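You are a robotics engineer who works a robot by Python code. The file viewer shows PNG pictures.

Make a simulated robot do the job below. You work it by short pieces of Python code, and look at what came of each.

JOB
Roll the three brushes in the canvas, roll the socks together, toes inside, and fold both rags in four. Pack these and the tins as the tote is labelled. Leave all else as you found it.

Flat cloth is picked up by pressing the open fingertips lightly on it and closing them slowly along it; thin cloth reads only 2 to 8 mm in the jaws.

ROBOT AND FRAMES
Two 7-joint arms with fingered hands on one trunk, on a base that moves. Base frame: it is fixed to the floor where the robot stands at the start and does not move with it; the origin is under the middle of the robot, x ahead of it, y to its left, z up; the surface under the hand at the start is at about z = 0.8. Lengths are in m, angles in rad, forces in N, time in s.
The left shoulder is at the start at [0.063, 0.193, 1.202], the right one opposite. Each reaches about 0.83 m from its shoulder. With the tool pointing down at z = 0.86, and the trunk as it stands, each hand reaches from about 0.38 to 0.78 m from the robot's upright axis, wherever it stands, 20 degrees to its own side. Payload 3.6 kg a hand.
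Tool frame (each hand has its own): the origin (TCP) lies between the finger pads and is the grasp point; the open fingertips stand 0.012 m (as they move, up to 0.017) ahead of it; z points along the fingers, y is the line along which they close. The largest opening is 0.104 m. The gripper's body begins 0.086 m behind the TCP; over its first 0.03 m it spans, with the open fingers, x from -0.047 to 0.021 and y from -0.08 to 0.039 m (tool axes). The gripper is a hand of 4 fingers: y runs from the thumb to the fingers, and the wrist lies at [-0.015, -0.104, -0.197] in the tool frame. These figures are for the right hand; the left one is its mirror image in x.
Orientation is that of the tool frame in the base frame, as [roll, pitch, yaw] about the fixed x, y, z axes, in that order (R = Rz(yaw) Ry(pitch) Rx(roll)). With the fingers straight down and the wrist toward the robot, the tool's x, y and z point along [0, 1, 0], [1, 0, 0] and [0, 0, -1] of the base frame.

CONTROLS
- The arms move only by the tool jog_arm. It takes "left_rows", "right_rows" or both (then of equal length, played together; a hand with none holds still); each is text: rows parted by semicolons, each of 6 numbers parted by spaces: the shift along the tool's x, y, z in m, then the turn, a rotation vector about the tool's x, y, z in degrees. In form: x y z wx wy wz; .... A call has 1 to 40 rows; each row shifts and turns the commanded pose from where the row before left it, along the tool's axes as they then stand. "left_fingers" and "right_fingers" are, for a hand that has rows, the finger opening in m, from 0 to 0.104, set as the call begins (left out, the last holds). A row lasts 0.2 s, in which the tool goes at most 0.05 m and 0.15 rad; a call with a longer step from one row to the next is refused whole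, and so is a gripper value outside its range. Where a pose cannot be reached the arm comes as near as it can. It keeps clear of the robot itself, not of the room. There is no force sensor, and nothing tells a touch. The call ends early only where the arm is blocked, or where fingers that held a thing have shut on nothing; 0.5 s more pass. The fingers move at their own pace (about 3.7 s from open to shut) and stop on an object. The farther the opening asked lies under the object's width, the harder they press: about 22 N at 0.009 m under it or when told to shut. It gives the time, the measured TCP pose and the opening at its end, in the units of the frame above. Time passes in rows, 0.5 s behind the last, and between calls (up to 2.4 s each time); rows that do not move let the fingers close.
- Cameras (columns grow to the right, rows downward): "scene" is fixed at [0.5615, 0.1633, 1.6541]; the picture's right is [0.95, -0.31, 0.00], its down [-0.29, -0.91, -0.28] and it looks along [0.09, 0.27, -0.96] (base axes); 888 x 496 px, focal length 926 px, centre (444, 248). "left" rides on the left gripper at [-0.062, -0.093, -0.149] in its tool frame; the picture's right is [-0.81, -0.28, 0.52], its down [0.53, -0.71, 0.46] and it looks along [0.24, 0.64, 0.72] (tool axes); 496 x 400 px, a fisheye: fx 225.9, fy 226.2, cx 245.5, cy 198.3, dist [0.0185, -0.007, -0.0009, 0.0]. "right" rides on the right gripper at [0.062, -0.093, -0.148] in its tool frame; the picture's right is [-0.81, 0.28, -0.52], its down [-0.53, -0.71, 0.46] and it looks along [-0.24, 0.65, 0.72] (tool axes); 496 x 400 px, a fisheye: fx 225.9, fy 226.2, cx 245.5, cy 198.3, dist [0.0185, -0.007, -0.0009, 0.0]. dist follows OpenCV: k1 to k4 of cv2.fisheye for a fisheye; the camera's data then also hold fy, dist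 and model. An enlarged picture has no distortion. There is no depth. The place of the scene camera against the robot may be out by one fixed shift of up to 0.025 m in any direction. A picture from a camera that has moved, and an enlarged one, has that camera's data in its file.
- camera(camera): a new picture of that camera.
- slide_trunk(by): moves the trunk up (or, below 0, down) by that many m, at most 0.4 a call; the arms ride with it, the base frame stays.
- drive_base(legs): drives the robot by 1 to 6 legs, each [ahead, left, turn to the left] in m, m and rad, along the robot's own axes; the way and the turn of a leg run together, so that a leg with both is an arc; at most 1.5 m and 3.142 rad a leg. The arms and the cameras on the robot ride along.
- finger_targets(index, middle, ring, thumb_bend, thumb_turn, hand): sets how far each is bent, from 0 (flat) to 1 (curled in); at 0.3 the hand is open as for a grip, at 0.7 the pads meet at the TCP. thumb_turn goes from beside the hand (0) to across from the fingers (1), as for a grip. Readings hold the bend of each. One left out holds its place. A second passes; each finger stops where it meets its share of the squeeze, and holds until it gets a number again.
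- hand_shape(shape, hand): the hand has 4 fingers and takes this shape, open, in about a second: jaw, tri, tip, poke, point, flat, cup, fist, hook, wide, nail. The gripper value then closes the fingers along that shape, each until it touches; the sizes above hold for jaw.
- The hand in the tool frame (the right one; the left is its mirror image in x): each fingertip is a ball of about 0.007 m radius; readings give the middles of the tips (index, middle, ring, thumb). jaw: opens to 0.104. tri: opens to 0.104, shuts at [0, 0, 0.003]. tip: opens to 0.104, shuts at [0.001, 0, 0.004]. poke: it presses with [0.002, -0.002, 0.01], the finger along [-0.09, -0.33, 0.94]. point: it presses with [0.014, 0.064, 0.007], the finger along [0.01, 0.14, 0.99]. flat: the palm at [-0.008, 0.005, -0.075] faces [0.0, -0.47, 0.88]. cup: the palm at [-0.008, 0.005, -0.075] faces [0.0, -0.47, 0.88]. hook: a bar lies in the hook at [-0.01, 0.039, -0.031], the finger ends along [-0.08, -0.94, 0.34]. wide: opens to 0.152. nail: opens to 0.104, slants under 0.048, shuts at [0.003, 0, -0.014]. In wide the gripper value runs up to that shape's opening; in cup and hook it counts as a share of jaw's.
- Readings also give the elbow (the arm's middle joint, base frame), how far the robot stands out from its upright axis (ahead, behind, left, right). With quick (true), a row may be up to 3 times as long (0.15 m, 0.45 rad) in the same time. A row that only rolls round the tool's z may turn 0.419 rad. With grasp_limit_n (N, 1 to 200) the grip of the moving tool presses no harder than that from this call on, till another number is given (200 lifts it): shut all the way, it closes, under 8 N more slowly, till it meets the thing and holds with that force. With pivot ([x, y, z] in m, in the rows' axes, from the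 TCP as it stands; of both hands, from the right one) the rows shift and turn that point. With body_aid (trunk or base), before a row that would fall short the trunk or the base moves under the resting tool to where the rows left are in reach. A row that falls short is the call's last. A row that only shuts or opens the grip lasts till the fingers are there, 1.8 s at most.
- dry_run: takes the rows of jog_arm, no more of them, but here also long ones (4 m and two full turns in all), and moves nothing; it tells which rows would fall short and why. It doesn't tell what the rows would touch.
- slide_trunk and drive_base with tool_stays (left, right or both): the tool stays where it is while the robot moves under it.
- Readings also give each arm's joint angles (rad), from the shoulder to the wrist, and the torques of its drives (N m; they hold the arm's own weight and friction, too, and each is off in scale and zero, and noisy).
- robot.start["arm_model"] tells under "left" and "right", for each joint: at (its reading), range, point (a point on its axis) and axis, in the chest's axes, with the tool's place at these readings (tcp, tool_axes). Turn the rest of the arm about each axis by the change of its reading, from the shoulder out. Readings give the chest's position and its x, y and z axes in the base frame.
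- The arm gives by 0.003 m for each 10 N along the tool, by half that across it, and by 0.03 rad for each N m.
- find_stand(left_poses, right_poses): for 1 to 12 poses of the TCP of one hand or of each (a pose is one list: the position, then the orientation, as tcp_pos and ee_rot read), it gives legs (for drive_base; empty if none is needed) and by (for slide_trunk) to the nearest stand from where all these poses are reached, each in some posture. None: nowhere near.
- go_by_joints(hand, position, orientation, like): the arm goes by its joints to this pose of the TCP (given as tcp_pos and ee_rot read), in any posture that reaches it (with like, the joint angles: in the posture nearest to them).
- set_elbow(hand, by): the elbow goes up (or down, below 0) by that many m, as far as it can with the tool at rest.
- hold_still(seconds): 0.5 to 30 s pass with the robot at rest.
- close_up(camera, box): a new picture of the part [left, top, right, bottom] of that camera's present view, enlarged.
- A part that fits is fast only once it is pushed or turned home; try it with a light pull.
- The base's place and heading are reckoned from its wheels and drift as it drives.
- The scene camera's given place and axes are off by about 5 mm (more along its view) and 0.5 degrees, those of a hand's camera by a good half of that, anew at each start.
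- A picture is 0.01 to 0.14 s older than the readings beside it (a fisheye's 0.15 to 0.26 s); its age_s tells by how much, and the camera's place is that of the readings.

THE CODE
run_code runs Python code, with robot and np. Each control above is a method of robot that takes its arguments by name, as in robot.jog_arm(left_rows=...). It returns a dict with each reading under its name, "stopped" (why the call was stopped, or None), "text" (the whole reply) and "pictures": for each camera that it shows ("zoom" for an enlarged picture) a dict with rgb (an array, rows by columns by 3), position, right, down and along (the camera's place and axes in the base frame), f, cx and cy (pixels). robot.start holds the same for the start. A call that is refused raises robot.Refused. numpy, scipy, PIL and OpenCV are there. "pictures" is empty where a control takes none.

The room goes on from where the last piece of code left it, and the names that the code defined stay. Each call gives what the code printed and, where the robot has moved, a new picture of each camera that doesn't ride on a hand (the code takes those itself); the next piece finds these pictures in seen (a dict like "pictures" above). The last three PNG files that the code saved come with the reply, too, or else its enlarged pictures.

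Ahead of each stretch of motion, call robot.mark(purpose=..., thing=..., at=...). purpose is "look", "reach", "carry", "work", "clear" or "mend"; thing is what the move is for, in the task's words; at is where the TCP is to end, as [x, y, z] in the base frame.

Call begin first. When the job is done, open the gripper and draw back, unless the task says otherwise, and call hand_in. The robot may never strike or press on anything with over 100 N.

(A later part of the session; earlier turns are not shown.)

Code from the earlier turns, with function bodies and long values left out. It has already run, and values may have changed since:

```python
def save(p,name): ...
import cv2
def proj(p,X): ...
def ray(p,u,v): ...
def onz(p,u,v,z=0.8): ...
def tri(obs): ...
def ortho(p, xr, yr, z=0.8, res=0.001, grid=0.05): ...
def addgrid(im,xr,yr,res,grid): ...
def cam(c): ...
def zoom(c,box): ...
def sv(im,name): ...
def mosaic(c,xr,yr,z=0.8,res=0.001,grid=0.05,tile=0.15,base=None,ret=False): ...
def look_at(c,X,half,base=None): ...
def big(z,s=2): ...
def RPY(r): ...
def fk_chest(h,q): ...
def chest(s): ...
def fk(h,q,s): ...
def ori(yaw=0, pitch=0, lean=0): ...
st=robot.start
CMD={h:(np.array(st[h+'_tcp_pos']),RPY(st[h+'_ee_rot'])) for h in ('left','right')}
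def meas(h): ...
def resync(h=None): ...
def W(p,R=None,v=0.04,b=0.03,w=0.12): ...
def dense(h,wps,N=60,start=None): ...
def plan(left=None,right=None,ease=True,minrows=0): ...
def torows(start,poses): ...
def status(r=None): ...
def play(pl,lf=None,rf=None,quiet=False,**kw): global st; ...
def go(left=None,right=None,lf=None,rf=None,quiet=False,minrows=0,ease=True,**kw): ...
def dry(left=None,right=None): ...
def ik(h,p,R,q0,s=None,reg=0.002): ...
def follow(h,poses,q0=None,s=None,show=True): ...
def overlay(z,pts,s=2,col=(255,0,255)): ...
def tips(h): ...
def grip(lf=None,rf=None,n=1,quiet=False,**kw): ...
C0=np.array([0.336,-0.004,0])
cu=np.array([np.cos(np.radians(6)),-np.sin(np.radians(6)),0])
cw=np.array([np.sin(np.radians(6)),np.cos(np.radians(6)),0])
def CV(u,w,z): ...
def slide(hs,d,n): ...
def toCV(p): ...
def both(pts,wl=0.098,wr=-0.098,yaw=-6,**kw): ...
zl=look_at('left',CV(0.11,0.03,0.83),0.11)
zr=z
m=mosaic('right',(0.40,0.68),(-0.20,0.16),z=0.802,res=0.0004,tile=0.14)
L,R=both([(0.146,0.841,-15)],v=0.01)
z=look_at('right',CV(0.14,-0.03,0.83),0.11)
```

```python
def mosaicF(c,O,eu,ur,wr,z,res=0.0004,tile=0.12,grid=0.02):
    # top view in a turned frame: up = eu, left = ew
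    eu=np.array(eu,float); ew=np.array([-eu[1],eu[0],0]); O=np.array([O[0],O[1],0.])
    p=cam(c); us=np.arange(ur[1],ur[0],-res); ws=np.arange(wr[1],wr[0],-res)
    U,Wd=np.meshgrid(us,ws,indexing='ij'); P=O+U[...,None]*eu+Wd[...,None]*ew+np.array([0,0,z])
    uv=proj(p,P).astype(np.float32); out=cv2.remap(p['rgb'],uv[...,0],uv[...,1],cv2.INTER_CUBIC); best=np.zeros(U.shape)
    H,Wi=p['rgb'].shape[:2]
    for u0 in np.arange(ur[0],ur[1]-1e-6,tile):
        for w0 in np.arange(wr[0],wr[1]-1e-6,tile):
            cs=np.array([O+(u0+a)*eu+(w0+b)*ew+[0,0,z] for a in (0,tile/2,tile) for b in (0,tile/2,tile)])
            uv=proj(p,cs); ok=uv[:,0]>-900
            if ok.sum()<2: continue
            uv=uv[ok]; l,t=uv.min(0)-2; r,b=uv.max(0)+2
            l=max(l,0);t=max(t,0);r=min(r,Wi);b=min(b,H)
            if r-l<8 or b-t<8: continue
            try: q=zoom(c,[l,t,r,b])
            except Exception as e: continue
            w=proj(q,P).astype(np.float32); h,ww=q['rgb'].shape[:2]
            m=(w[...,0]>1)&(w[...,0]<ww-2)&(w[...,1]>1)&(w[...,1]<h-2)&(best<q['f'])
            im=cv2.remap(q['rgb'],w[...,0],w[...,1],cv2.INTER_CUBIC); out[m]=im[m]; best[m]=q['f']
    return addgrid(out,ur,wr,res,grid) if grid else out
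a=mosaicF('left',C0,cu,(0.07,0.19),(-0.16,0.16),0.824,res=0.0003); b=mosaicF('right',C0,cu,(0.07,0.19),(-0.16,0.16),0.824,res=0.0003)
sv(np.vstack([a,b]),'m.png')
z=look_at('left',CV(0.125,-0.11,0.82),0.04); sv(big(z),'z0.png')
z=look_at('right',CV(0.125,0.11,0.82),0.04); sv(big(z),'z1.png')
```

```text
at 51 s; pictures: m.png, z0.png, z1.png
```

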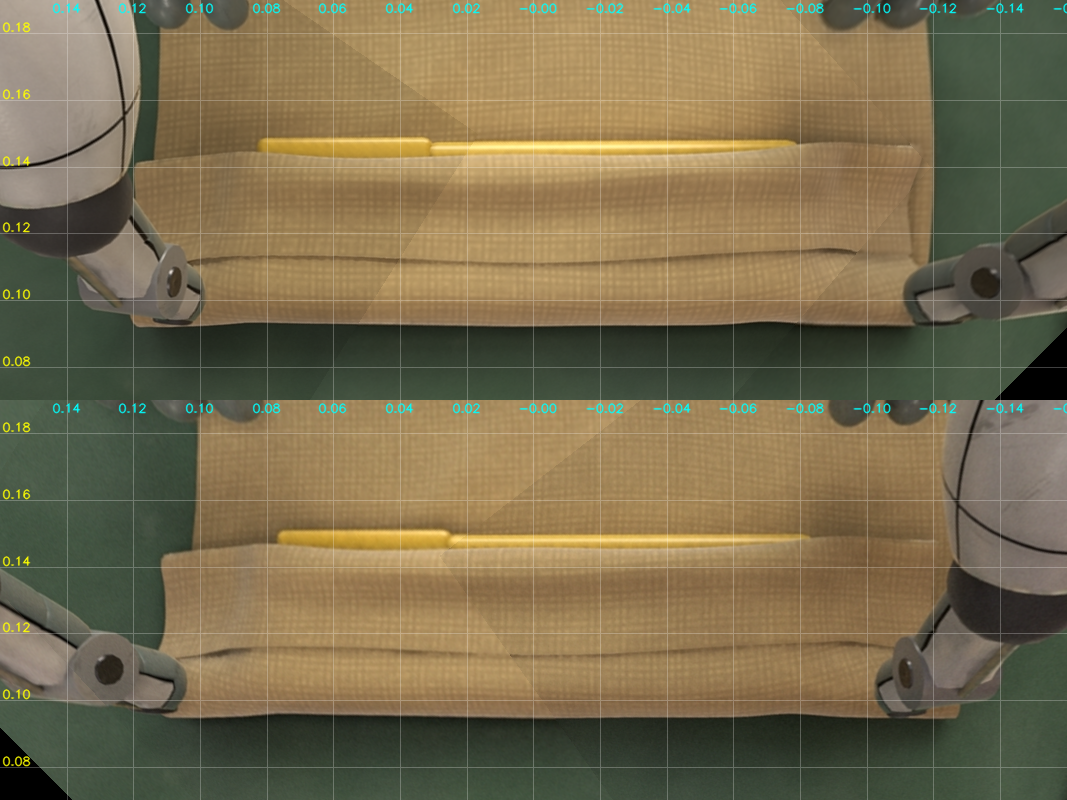

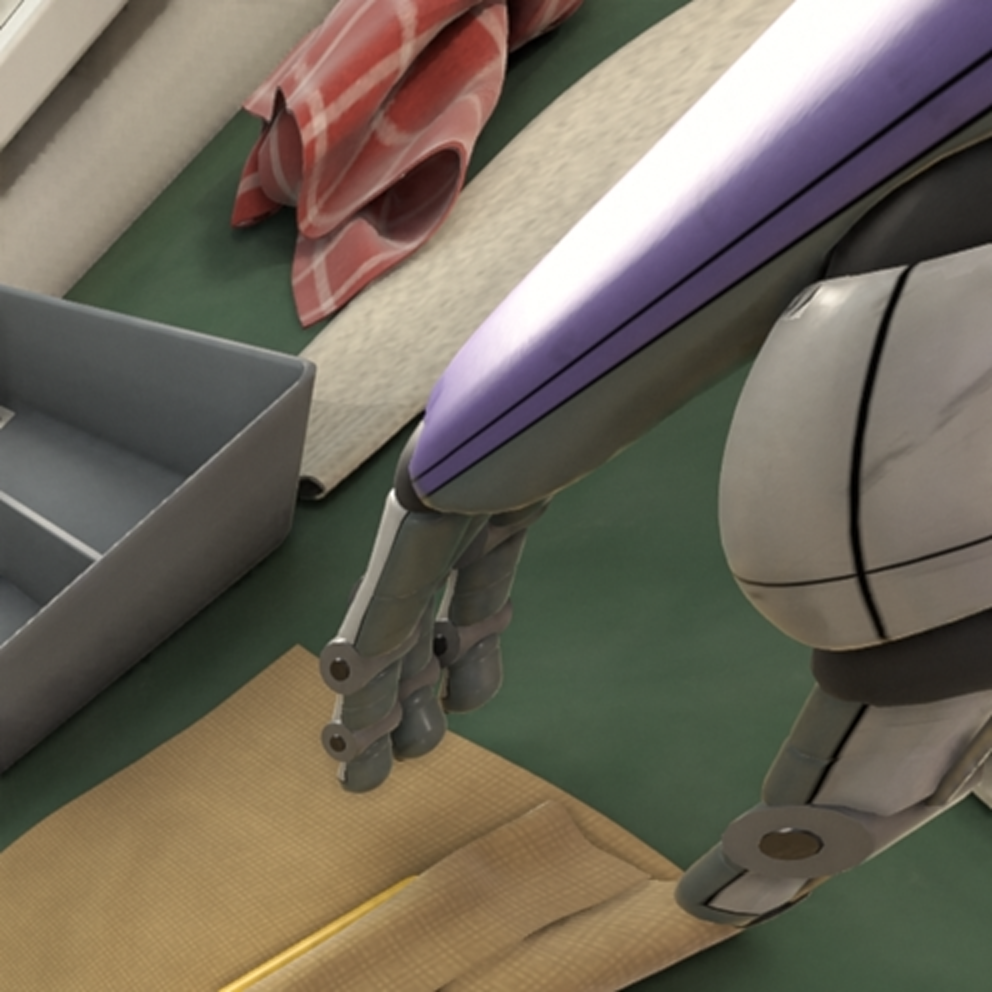

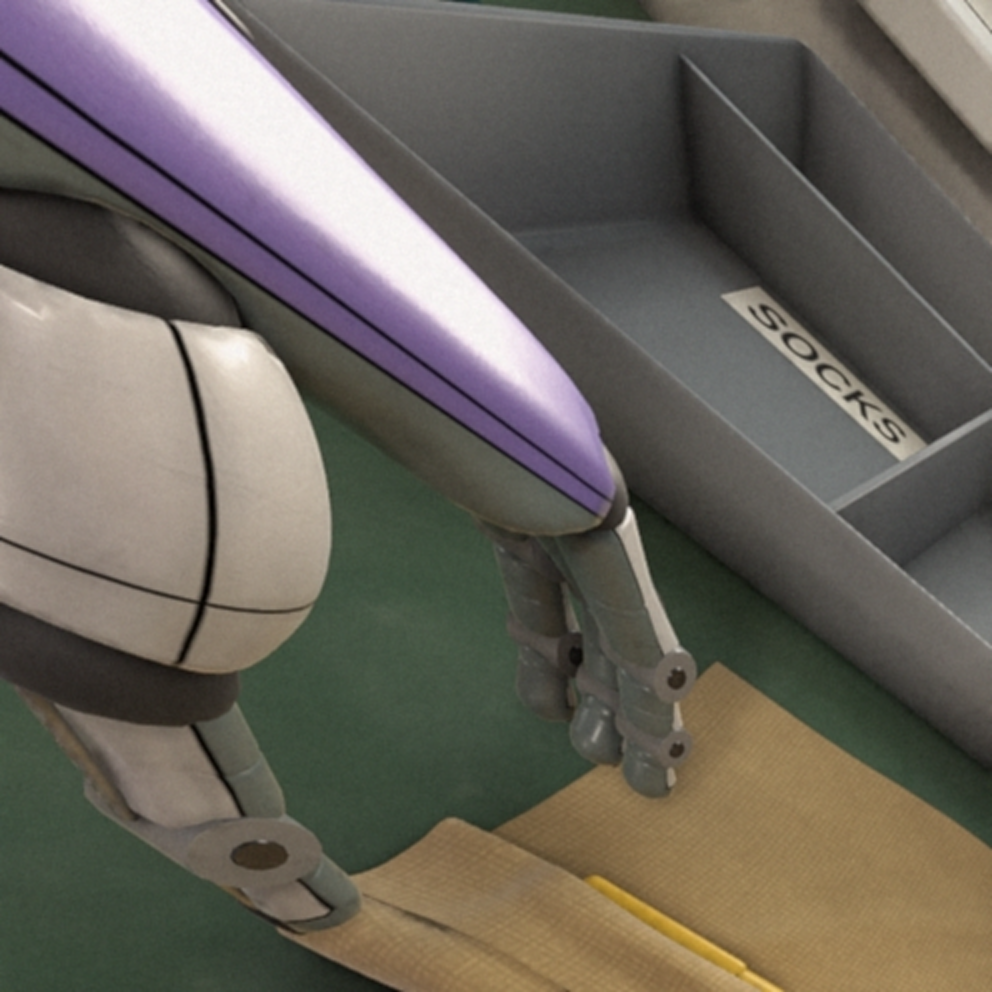

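```python
def tipoff(h,k,opening):
    s=1 if h=='right' else -1; y=opening/2+0.0075
    return {'index':np.array([0.006*s,y,0.004]),'middle':np.array([-0.011*s,y,0.004]),'ring':np.array([-0.028*s,y,0.0]),'thumb':np.array([0,-y,0.003])}[k]
def byTip(h,k,opening,X,R,**kw): return W(np.array(X)-R@tipoff(h,k,opening),R,**kw)
def oh(h,yaw,pitch,lean): return ori(yaw,pitch,lean if h=='right' else -lean)
def bothTip(pts,k,opening,w,lean=10,yaw=-6,**kw):
    return [[byTip(h,k,opening,CV(u,sg*w,z),oh(h,yaw,th,lean),**kw) for u,z,th in pts] for h,sg in (('left',1),('right',-1))]
L,R=bothTip([(0.165,0.848,-15),(0.122,0.846,-15),(0.1215,0.8285,-15)],'middle',0.074,0.072,v=0.015,b=0.012)
L[-1]['v']=R[-1]['v']=0.007
robot.mark(purpose='work',thing='canvas',at=L[-1]['p'].tolist())
dry(L,R)
go(L,R)
for h in CMD: print(np.array([toCV(t) for t in tips(h)]).round(4))
z=look_at('left',CV(0.13,0.03,0.82),0.09); sv(big(z),'z0.png')
```

```text
every row is in reach
left fingertips at the last pose, as now bent (base frame): [[0.463, 0.039, 0.832], [0.465, 0.055, 0.829], [0.466, 0.072, 0.829], [0.378, 0.054, 0.855]]
right fingertips at the last pose, as now bent (base frame): [[0.451, -0.072, 0.831], [0.449, -0.088, 0.828], [0.448, -0.106, 0.829], [0.364, -0.069, 0.854]]
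left: p=[0.4214 0.0496 0.846 ] err=[-0.7  0.4  0.3]mm 0.3deg open=0.0731 q=[ 0.84  0.42 -0.68  2.08  0.47 -1.68  0.83]
right: p=[ 0.4088 -0.0744  0.8455] err=[-0.3 -0.5 -0.2]mm 0.1deg open=0.0741 q=[ 1.35  0.78 -1.35  2.17  0.69 -1.42  1.53]
t 53.5 stopped None chest [0.0442, -0.0, 1.2114] base [-0.0002, 0.001, 0.001]
[[0.1207 0.056  0.8319]
 [0.1209 0.0726 0.8287]
 [0.1211 0.0904 0.829 ]
 [0.0351 0.0619 0.8547]]
[[ 0.1218 -0.0561  0.8313]
 [ 0.1207 -0.073   0.8282]
 [ 0.1221 -0.0896  0.8289]
 [ 0.0346 -0.0617  0.8544]]
at 54 s; pictures: scene, z0.png
```

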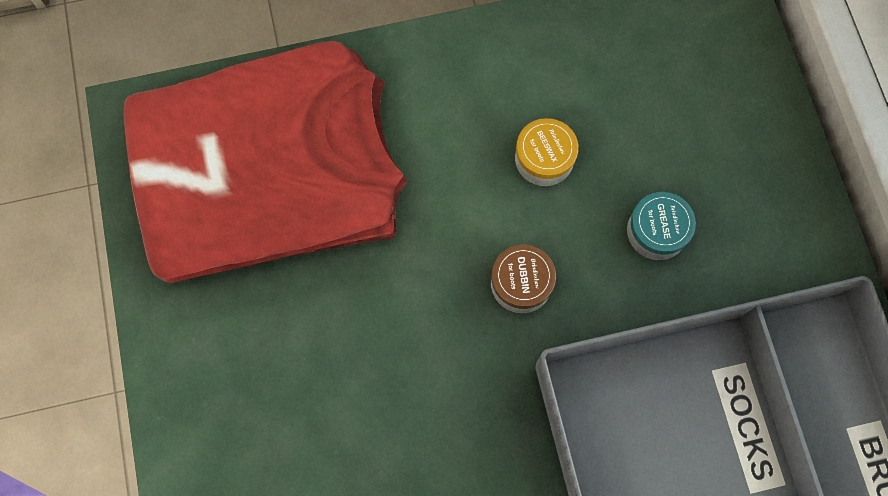

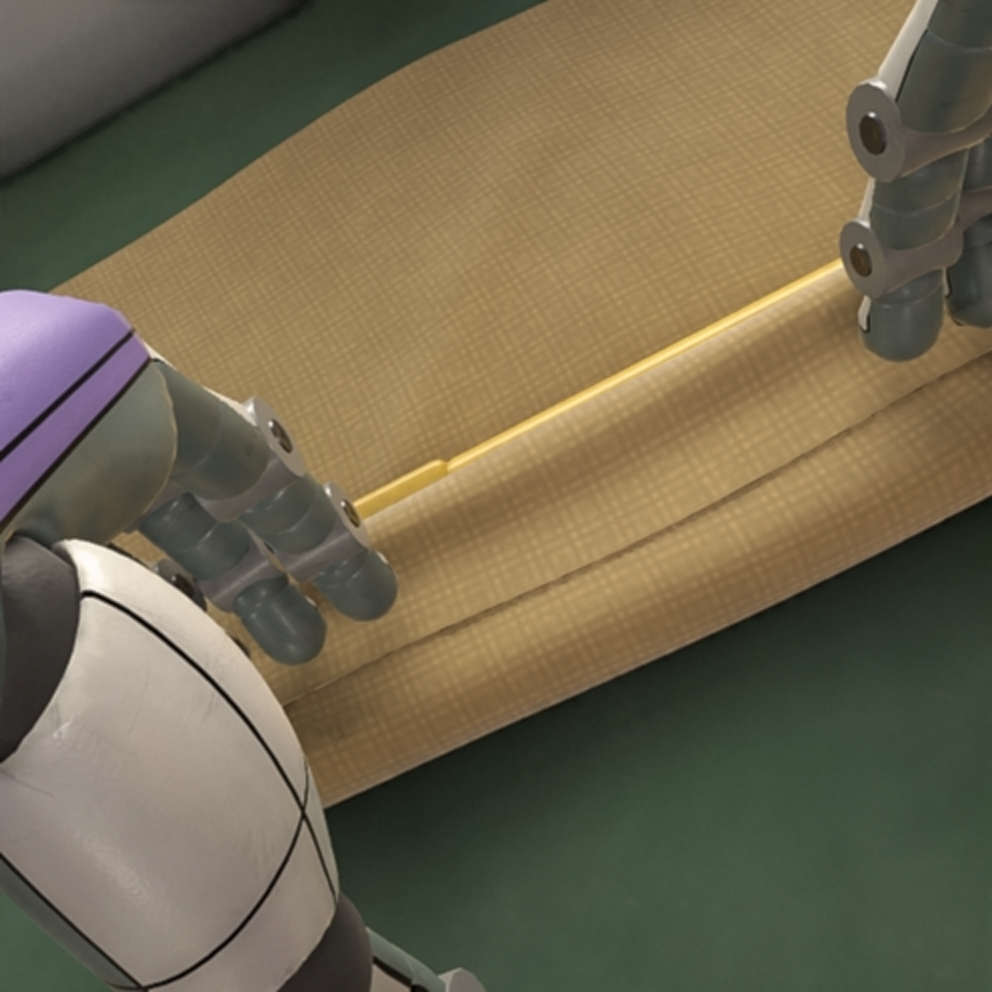

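```python
def errz(h): return meas(h)[0][2]-CMD[h][0][2]
play(slide(CMD,[0,0,-0.0028],1))
print(errz('left'),errz('right'))
for h in CMD: print(np.array([toCV(t) for t in tips(h)]).round(4))
```

```text
left: p=[0.4216 0.0495 0.8429] err=[-0.5  0.3  0. ]mm 0.3deg open=0.0731 q=[ 0.84  0.42 -0.68  2.07  0.47 -1.67  0.83]
right: p=[ 0.409  -0.0742  0.8433] err=[-0.1 -0.3  0.4]mm 0.2deg open=0.0739 q=[ 1.35  0.78 -1.35  2.16  0.68 -1.41  1.53]
t 54.2 stopped None chest [0.0441, -0.0, 1.2114] base [-0.0002, 0.001, 0.001]
3.250366821927475e-05 0.0004325036682193417
[[0.1209 0.0559 0.8288]
 [0.1211 0.0725 0.8256]
 [0.1214 0.0904 0.8259]
 [0.0353 0.0618 0.8516]]
[[ 0.122  -0.0558  0.8293]
 [ 0.1209 -0.0727  0.8262]
 [ 0.1224 -0.0894  0.8269]
 [ 0.0348 -0.0615  0.852 ]]
at 54 s; pictures: scene
```

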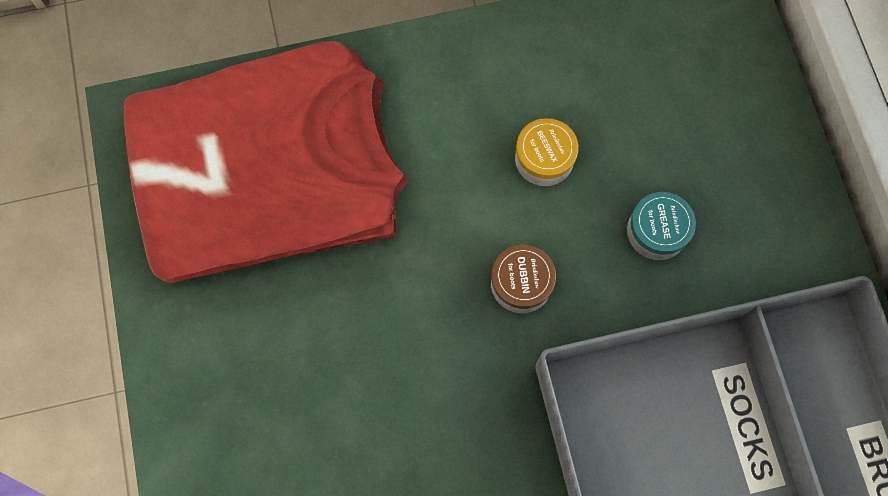

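```python
pl,pr=CMD['left'][0].copy(),CMD['right'][0].copy()
go([W(pl+[0,0,-0.0015]+0.002*cu,v=0.004,b=0),W(pl+[0,0,-0.0012]+0.027*cu,v=0.006)],[W(pr+[0,0,-0.0006]+0.002*cu,v=0.004,b=0),W(pr+[0,0,-0.0004]+0.027*cu,v=0.006)])
for h in CMD: print(np.array([toCV(t) for t in tips(h)]).round(4))
z=look_at('left',CV(0.14,0.02,0.82),0.10); sv(big(z),'z0.png')
z=look_at('right',CV(0.14,-0.02,0.82),0.10); sv(big(z),'z1.png')
```

```text
left: p=[0.4487 0.0464 0.8422] err=[-0.2  0.1  0.5]mm 0.3deg open=0.0729 q=[ 0.9   0.39 -0.68  1.96  0.48 -1.64  0.79]
right: p=[ 0.4357 -0.0765  0.8424] err=[-0.3  0.2 -0.1]mm 0.1deg open=0.0741 q=[ 1.39  0.76 -1.35  2.07  0.72 -1.36  1.47]
t 55.8 stopped None chest [0.0441, -0.0, 1.2117] base [-0.0002, 0.001, 0.001]
[[0.1482 0.0556 0.8281]
 [0.148  0.0727 0.8252]
 [0.1486 0.0901 0.8252]
 [0.0626 0.0615 0.8509]]
[[ 0.1488 -0.0554  0.8282]
 [ 0.1476 -0.0722  0.8251]
 [ 0.1491 -0.0889  0.8258]
 [ 0.0616 -0.061   0.8513]]
at 56 s; pictures: scene, z0.png, z1.png
```

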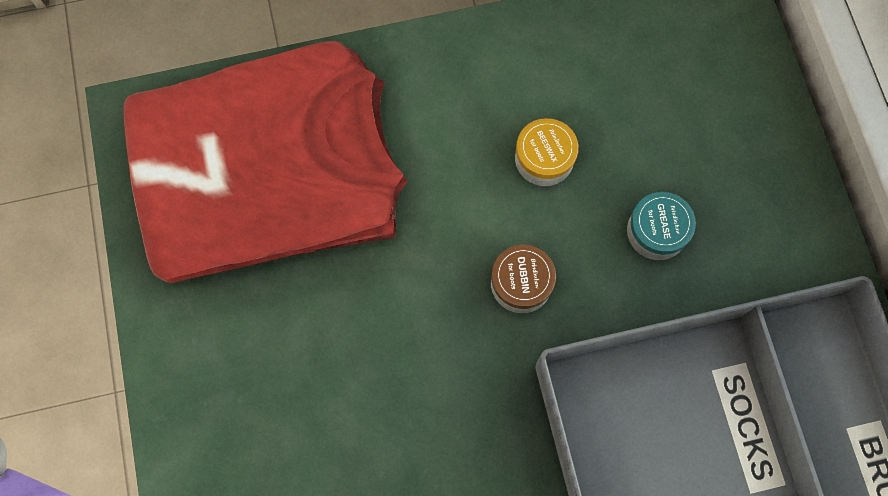

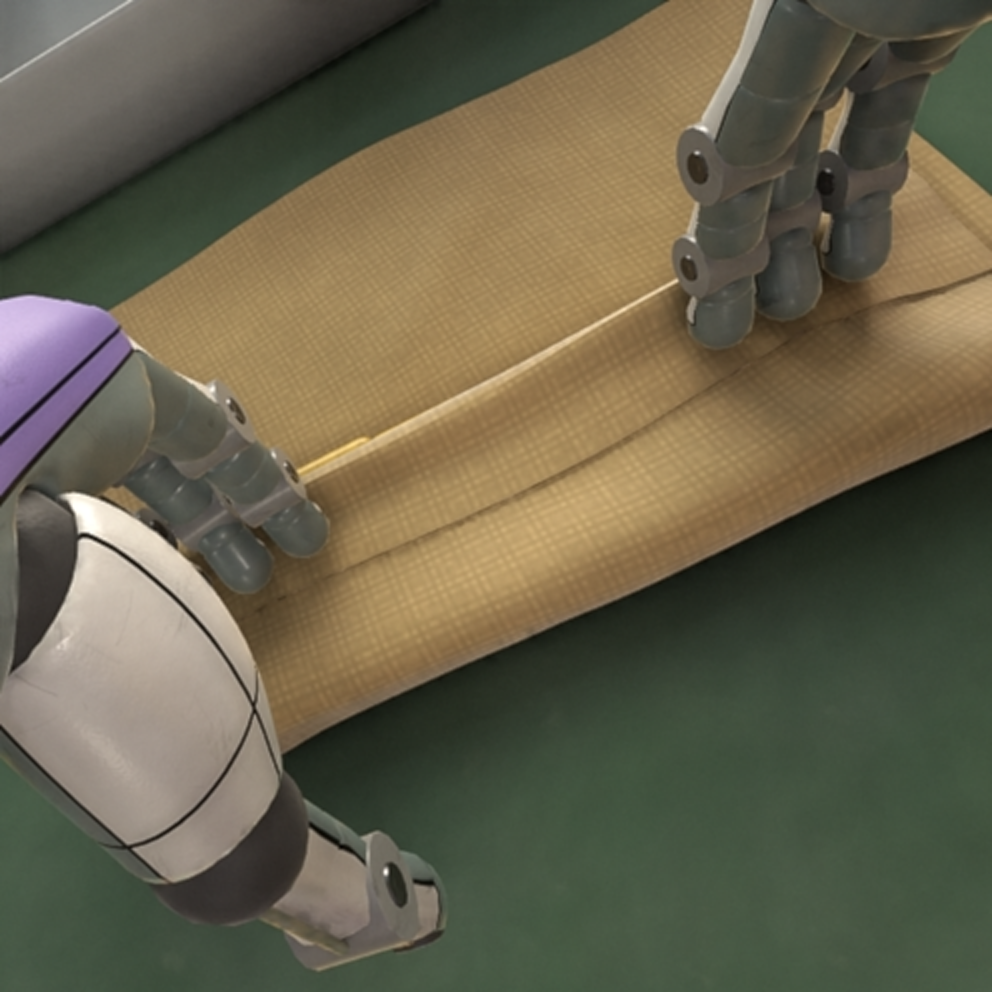

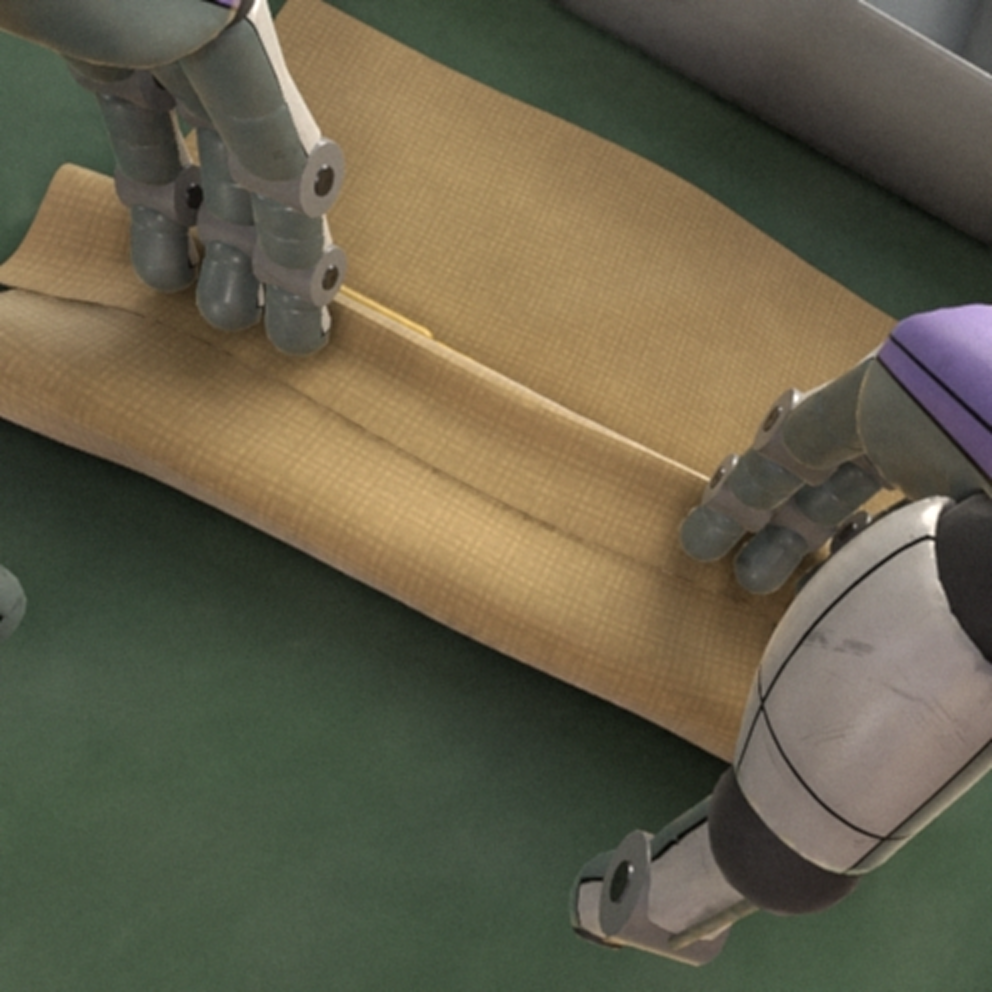

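```python
def duo(ur=(0.07,0.31),z=0.82,res=0.0004,wr=(-0.16,0.16),name='m.png'):
    a=mosaicF('left',C0,cu,ur,wr,z,res=res); b=mosaicF('right',C0,cu,ur,wr,z,res=res)
    sv(np.hstack([a,b]),name)
duo()
```

```text
at 56 s; pictures: m.png
```

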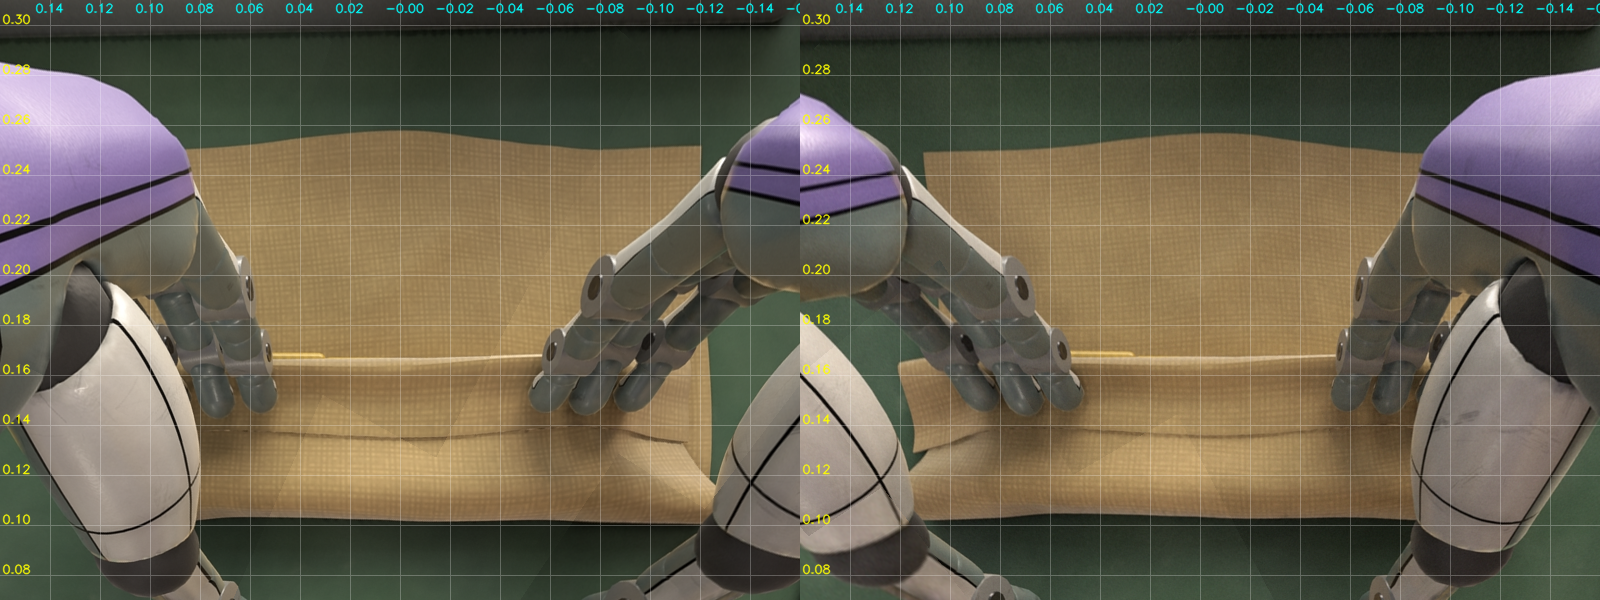

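```python
for th in (10,20,30):
    print(th)
    L,R=bothTip([(0.161,0.83,-15),(0.161,0.8245,-15),(0.11,0.8245,(th-15)/2),(0.064,0.8245,th)],'middle',0.035,0.070,v=0.015,b=0.012)
    dry(L,R)
z=look_at('left',CV(0.135,-0.11,0.815),0.03)
p=cam('left'); print(proj(p,CV(0.135,-0.11,0.815)))
```

```text
10
every row is in reach
left fingertips at the last pose, as now bent (base frame): [[0.423, 0.041, 0.831], [0.425, 0.057, 0.828], [0.428, 0.074, 0.828], [0.337, 0.056, 0.815]]
right fingertips at the last pose, as now bent (base frame): [[0.412, -0.066, 0.831], [0.411, -0.082, 0.828], [0.41, -0.1, 0.829], [0.323, -0.062, 0.815]]
20
every row is in reach
left fingertips at the last pose, as now bent (base frame): [[0.422, 0.041, 0.834], [0.424, 0.057, 0.831], [0.427, 0.074, 0.832], [0.339, 0.055, 0.804]]
right fingertips at the last pose, as now bent (base frame): [[0.41, -0.065, 0.834], [0.41, -0.082, 0.831], [0.409, -0.1, 0.832], [0.326, -0.063, 0.803]]
30
every row is in reach
left fingertips at the last pose, as now bent (base frame): [[0.42, 0.041, 0.837], [0.423, 0.057, 0.834], [0.426, 0.074, 0.835], [0.344, 0.055, 0.792]]
right fingertips at the last pose, as now bent (base frame): [[0.409, -0.065, 0.836], [0.408, -0.082, 0.834], [0.407, -0.099, 0.835], [0.331, -0.063, 0.791]]
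[390.45789949 144.56387016]
at 56 s; pictures: scene, 296_zoom.png
```

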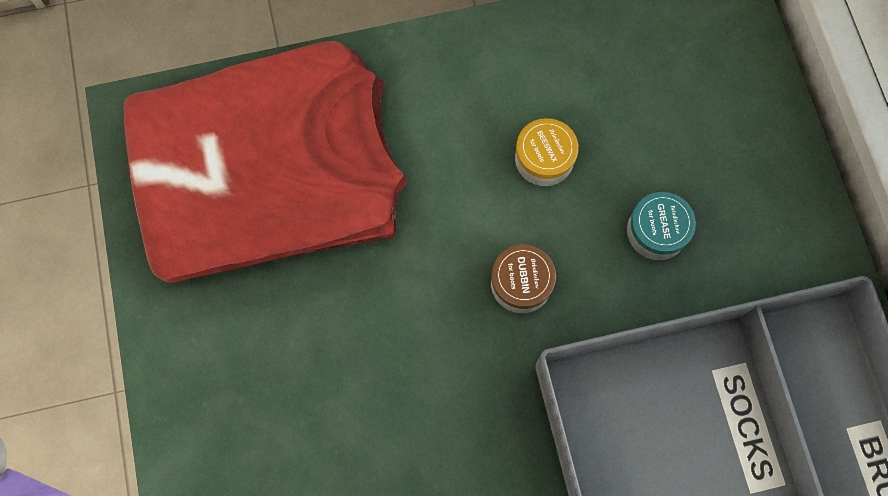

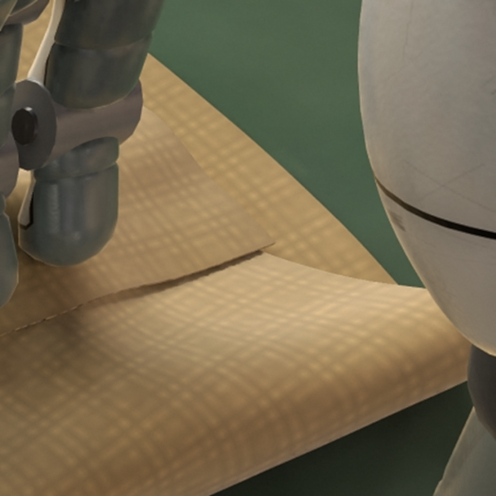

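```python
robot.mark(purpose='mend',thing='canvas',at=CV(0.06,0.06,0.825).tolist())
L,R=bothTip([(0.159,0.833,-8)],'middle',0.035,0.070,v=0.01)
go([W(CMD['left'][0]+[0,0,0.006],v=0.006,b=0.003)]+L,[W(CMD['right'][0]+[0,0,0.006],v=0.006,b=0.003)]+R,lf=0.035,rf=0.035,minrows=6,quiet=True)
L,R=bothTip([(0.159,0.8238,-5),(0.115,0.8238,5)],'middle',0.035,0.070,v=0.007,b=0.002)
go(L,R)
for h in CMD: print(np.array([toCV(t) for t in tips(h)]).round(4))
duo((0.03,0.29))
```

```text
left: p=[0.4312 0.0464 0.8276] err=[-0.2  0.2  0.2]mm 0.3deg open=0.0344 q=[ 0.65  0.5  -0.75  2.18  0.11 -1.32  0.88]
right: p=[ 0.4188 -0.0729  0.8278] err=[-0.  -0.   0.4]mm 0.3deg open=0.0344 q=[ 1.23  0.78 -1.47  2.25  0.11 -1.41  1.68]
t 59.9 stopped None chest [0.0446, -0.0, 1.2107] base [-0.0002, 0.001, 0.001]
[[0.1148 0.0536 0.8274]
 [0.1148 0.0709 0.8234]
 [0.1148 0.0881 0.8236]
 [0.0641 0.0592 0.8215]]
[[ 0.115  -0.0537  0.8273]
 [ 0.115  -0.072   0.8249]
 [ 0.1147 -0.0866  0.8251]
 [ 0.0638 -0.0598  0.8227]]
at 60 s; pictures: scene, m.png
```

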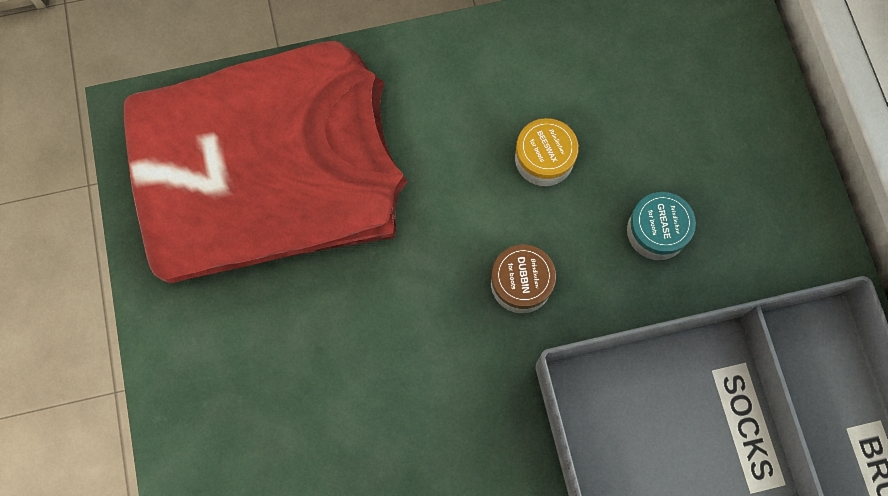

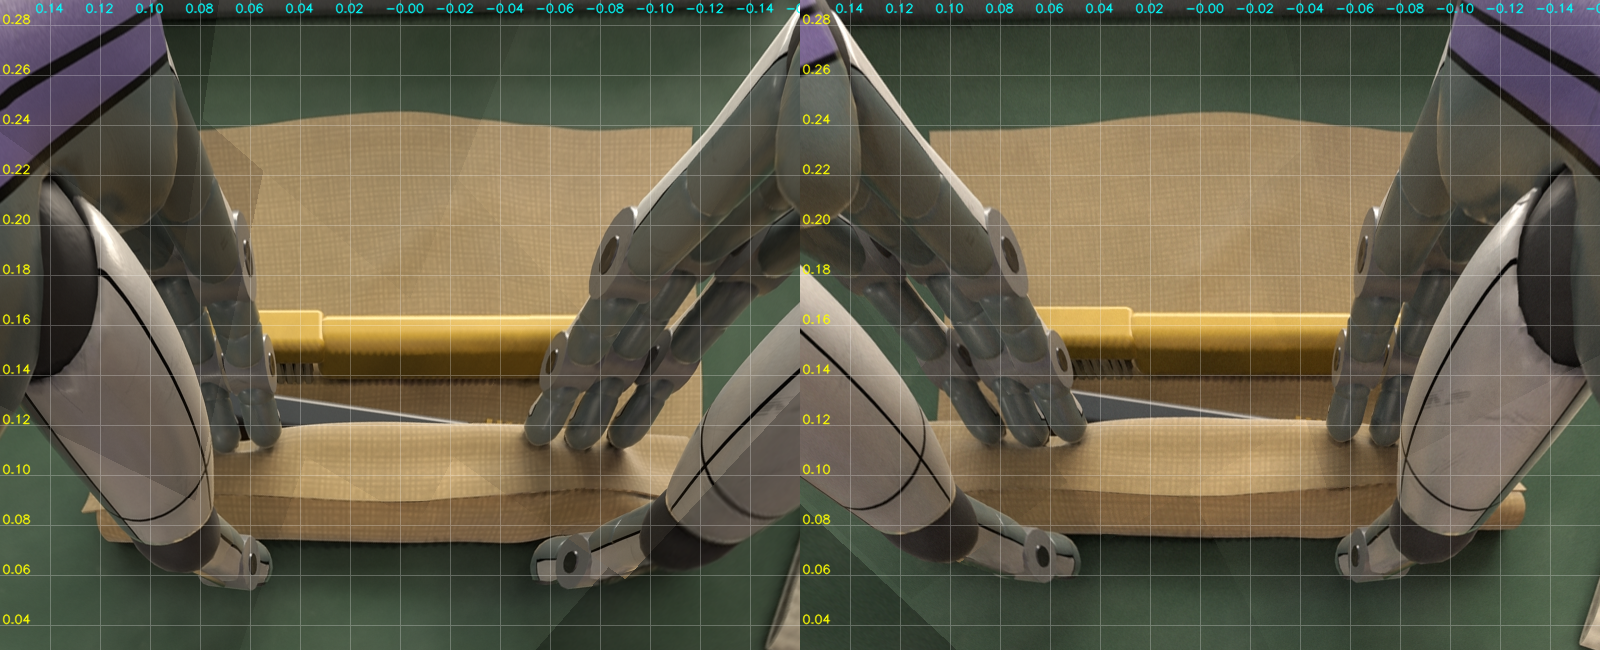

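```python
zl=look_at('left',CV(0.10,-0.02,0.82),0.075); sv(big(zl),'z0.png')
zr=look_at('right',CV(0.10,0.02,0.82),0.075); sv(big(zr),'z1.png')
```

```text
at 60 s; pictures: z0.png, z1.png
```

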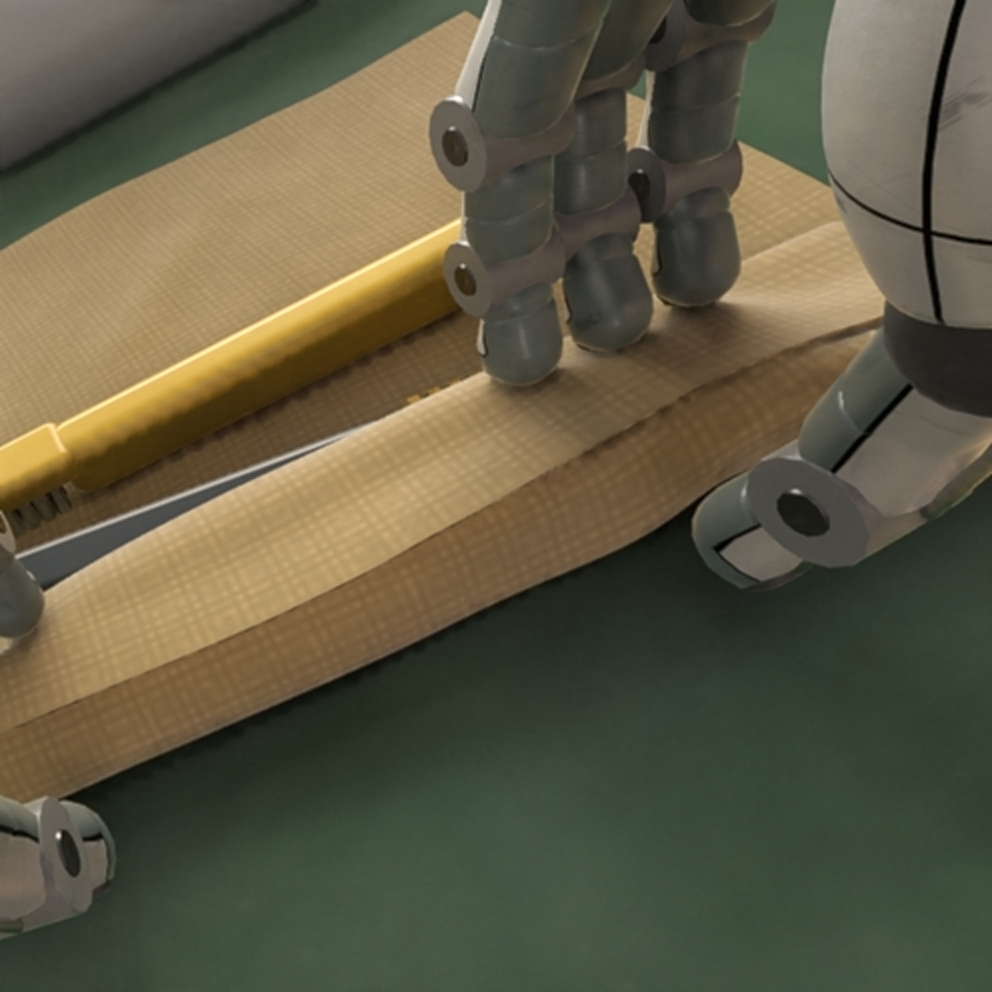

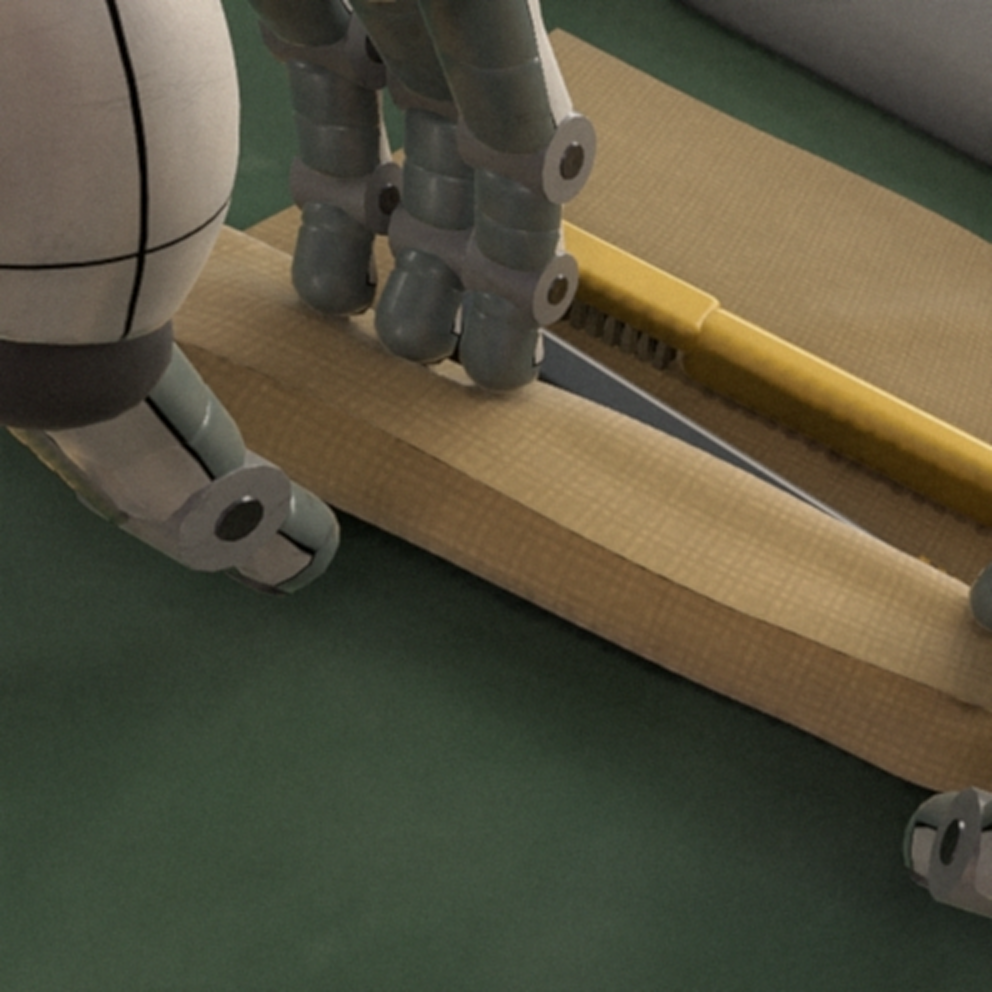

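```python
L0_,R0_=[W(CMD[h][0]+[0,0,0.012],v=0.008,b=0.005) for h in ('left','right')]
L,R=bothTip([(0.182,0.836,-5)],'middle',0.07,0.068,v=0.012,b=0.01)
go([L0_]+L,[R0_]+R,lf=0.07,rf=0.07,quiet=True)
L,R=bothTip([(0.182,0.8108,-14)],'middle',0.07,0.068,v=0.01,b=0.004)
L2,R2=bothTip([(0.140,0.8108,-14)],'middle',0.07,0.068,v=0.008,b=0.004)
for h in CMD: print(np.array([toCV(t) for t in tips(h)]).round(4))
duo((0.03,0.29))
```

```text
[[0.1803 0.0512 0.8395]
 [0.1816 0.0679 0.8363]
 [0.1806 0.0849 0.8365]
 [0.0964 0.0569 0.8473]]
[[ 0.1815 -0.0512  0.839 ]
 [ 0.1815 -0.0678  0.8351]
 [ 0.1819 -0.0853  0.8362]
 [ 0.0964 -0.0571  0.8461]]
at 62 s; pictures: scene, m.png
```

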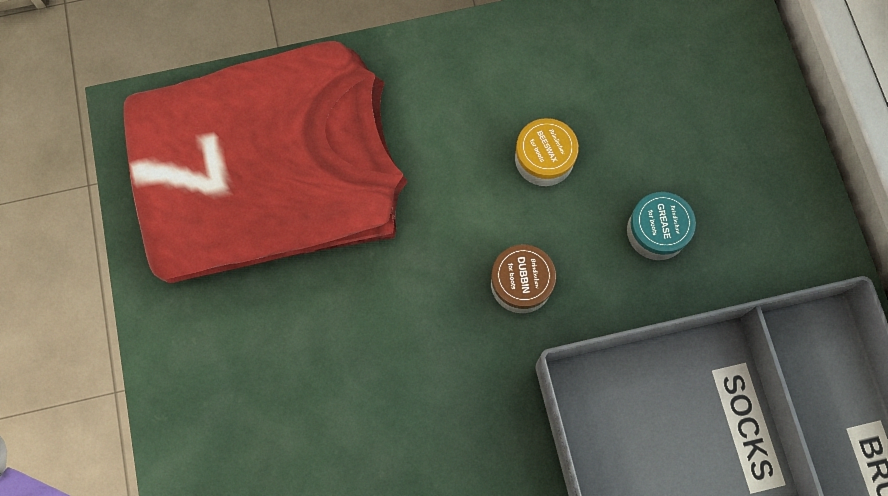

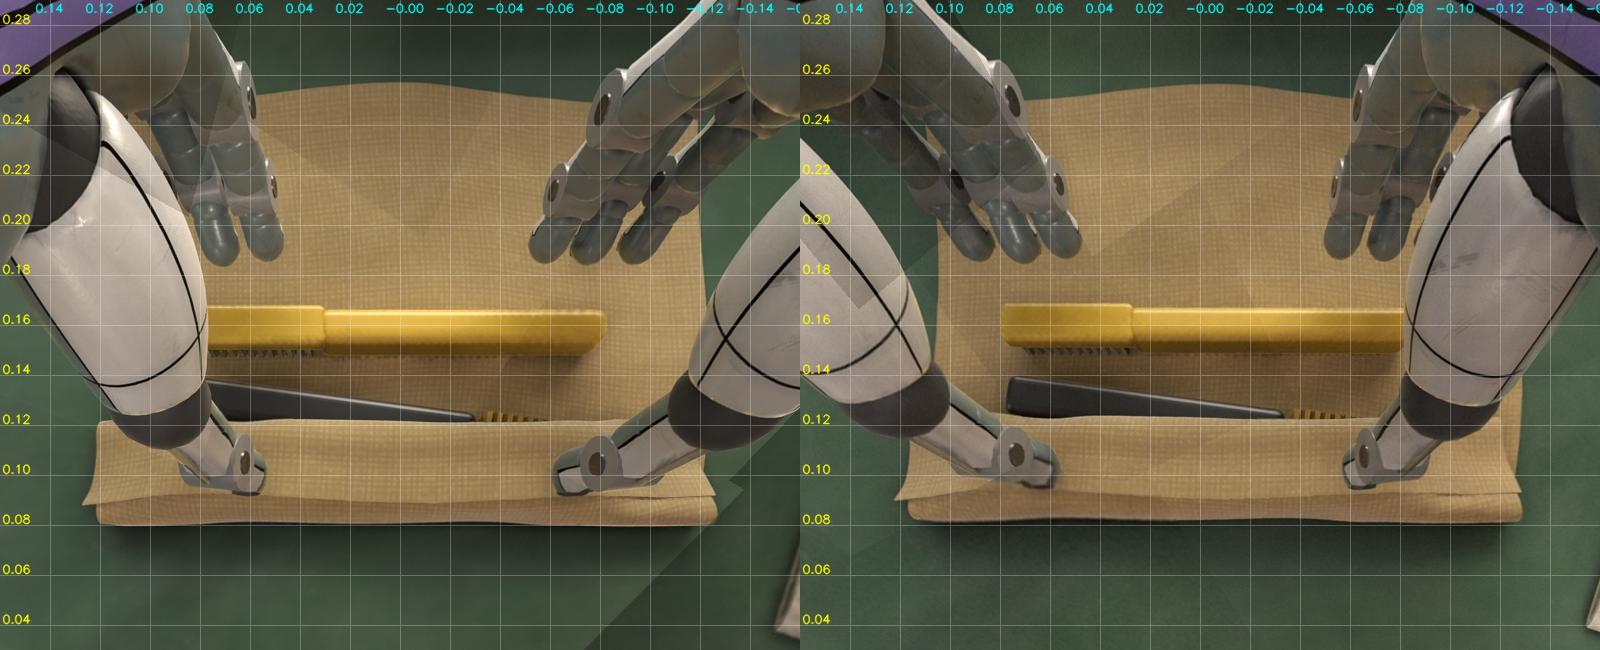

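```python
L,R=bothTip([(0.181,0.811,-16),(0.130,0.811,-16)],'middle',0.07,0.066,v=0.009,b=0.004)
go(L,R)
for h in CMD: print(np.array([toCV(t) for t in tips(h)]).round(4))
duo((0.03,0.29))
zl=look_at('left',CV(0.10,-0.02,0.82),0.085); sv(big(zl),'z0.png')
```

```text
left: p=[0.4313 0.0424 0.8283] err=[-0.8  0.3 -0. ]mm 0.1deg open=0.0718 q=[ 0.86  0.39 -0.7   1.99  0.47 -1.64  0.82]
right: p=[ 0.4202 -0.0691  0.828 ] err=[-0.2 -0.1 -0.3]mm 0.2deg open=0.0727 q=[ 1.36  0.74 -1.38  2.08  0.69 -1.36  1.51]
t 64.0 stopped None chest [0.0445, -0.0001, 1.211] base [-0.0002, 0.001, 0.001]
[[0.1296 0.0494 0.8135]
 [0.1291 0.0664 0.8108]
 [0.1282 0.0835 0.8112]
 [0.0477 0.0555 0.8381]]
[[ 0.1307 -0.0497  0.8138]
 [ 0.13   -0.0664  0.8101]
 [ 0.1306 -0.0839  0.8111]
 [ 0.0485 -0.0556  0.8371]]
at 64 s; pictures: scene, m.png, z0.png
```

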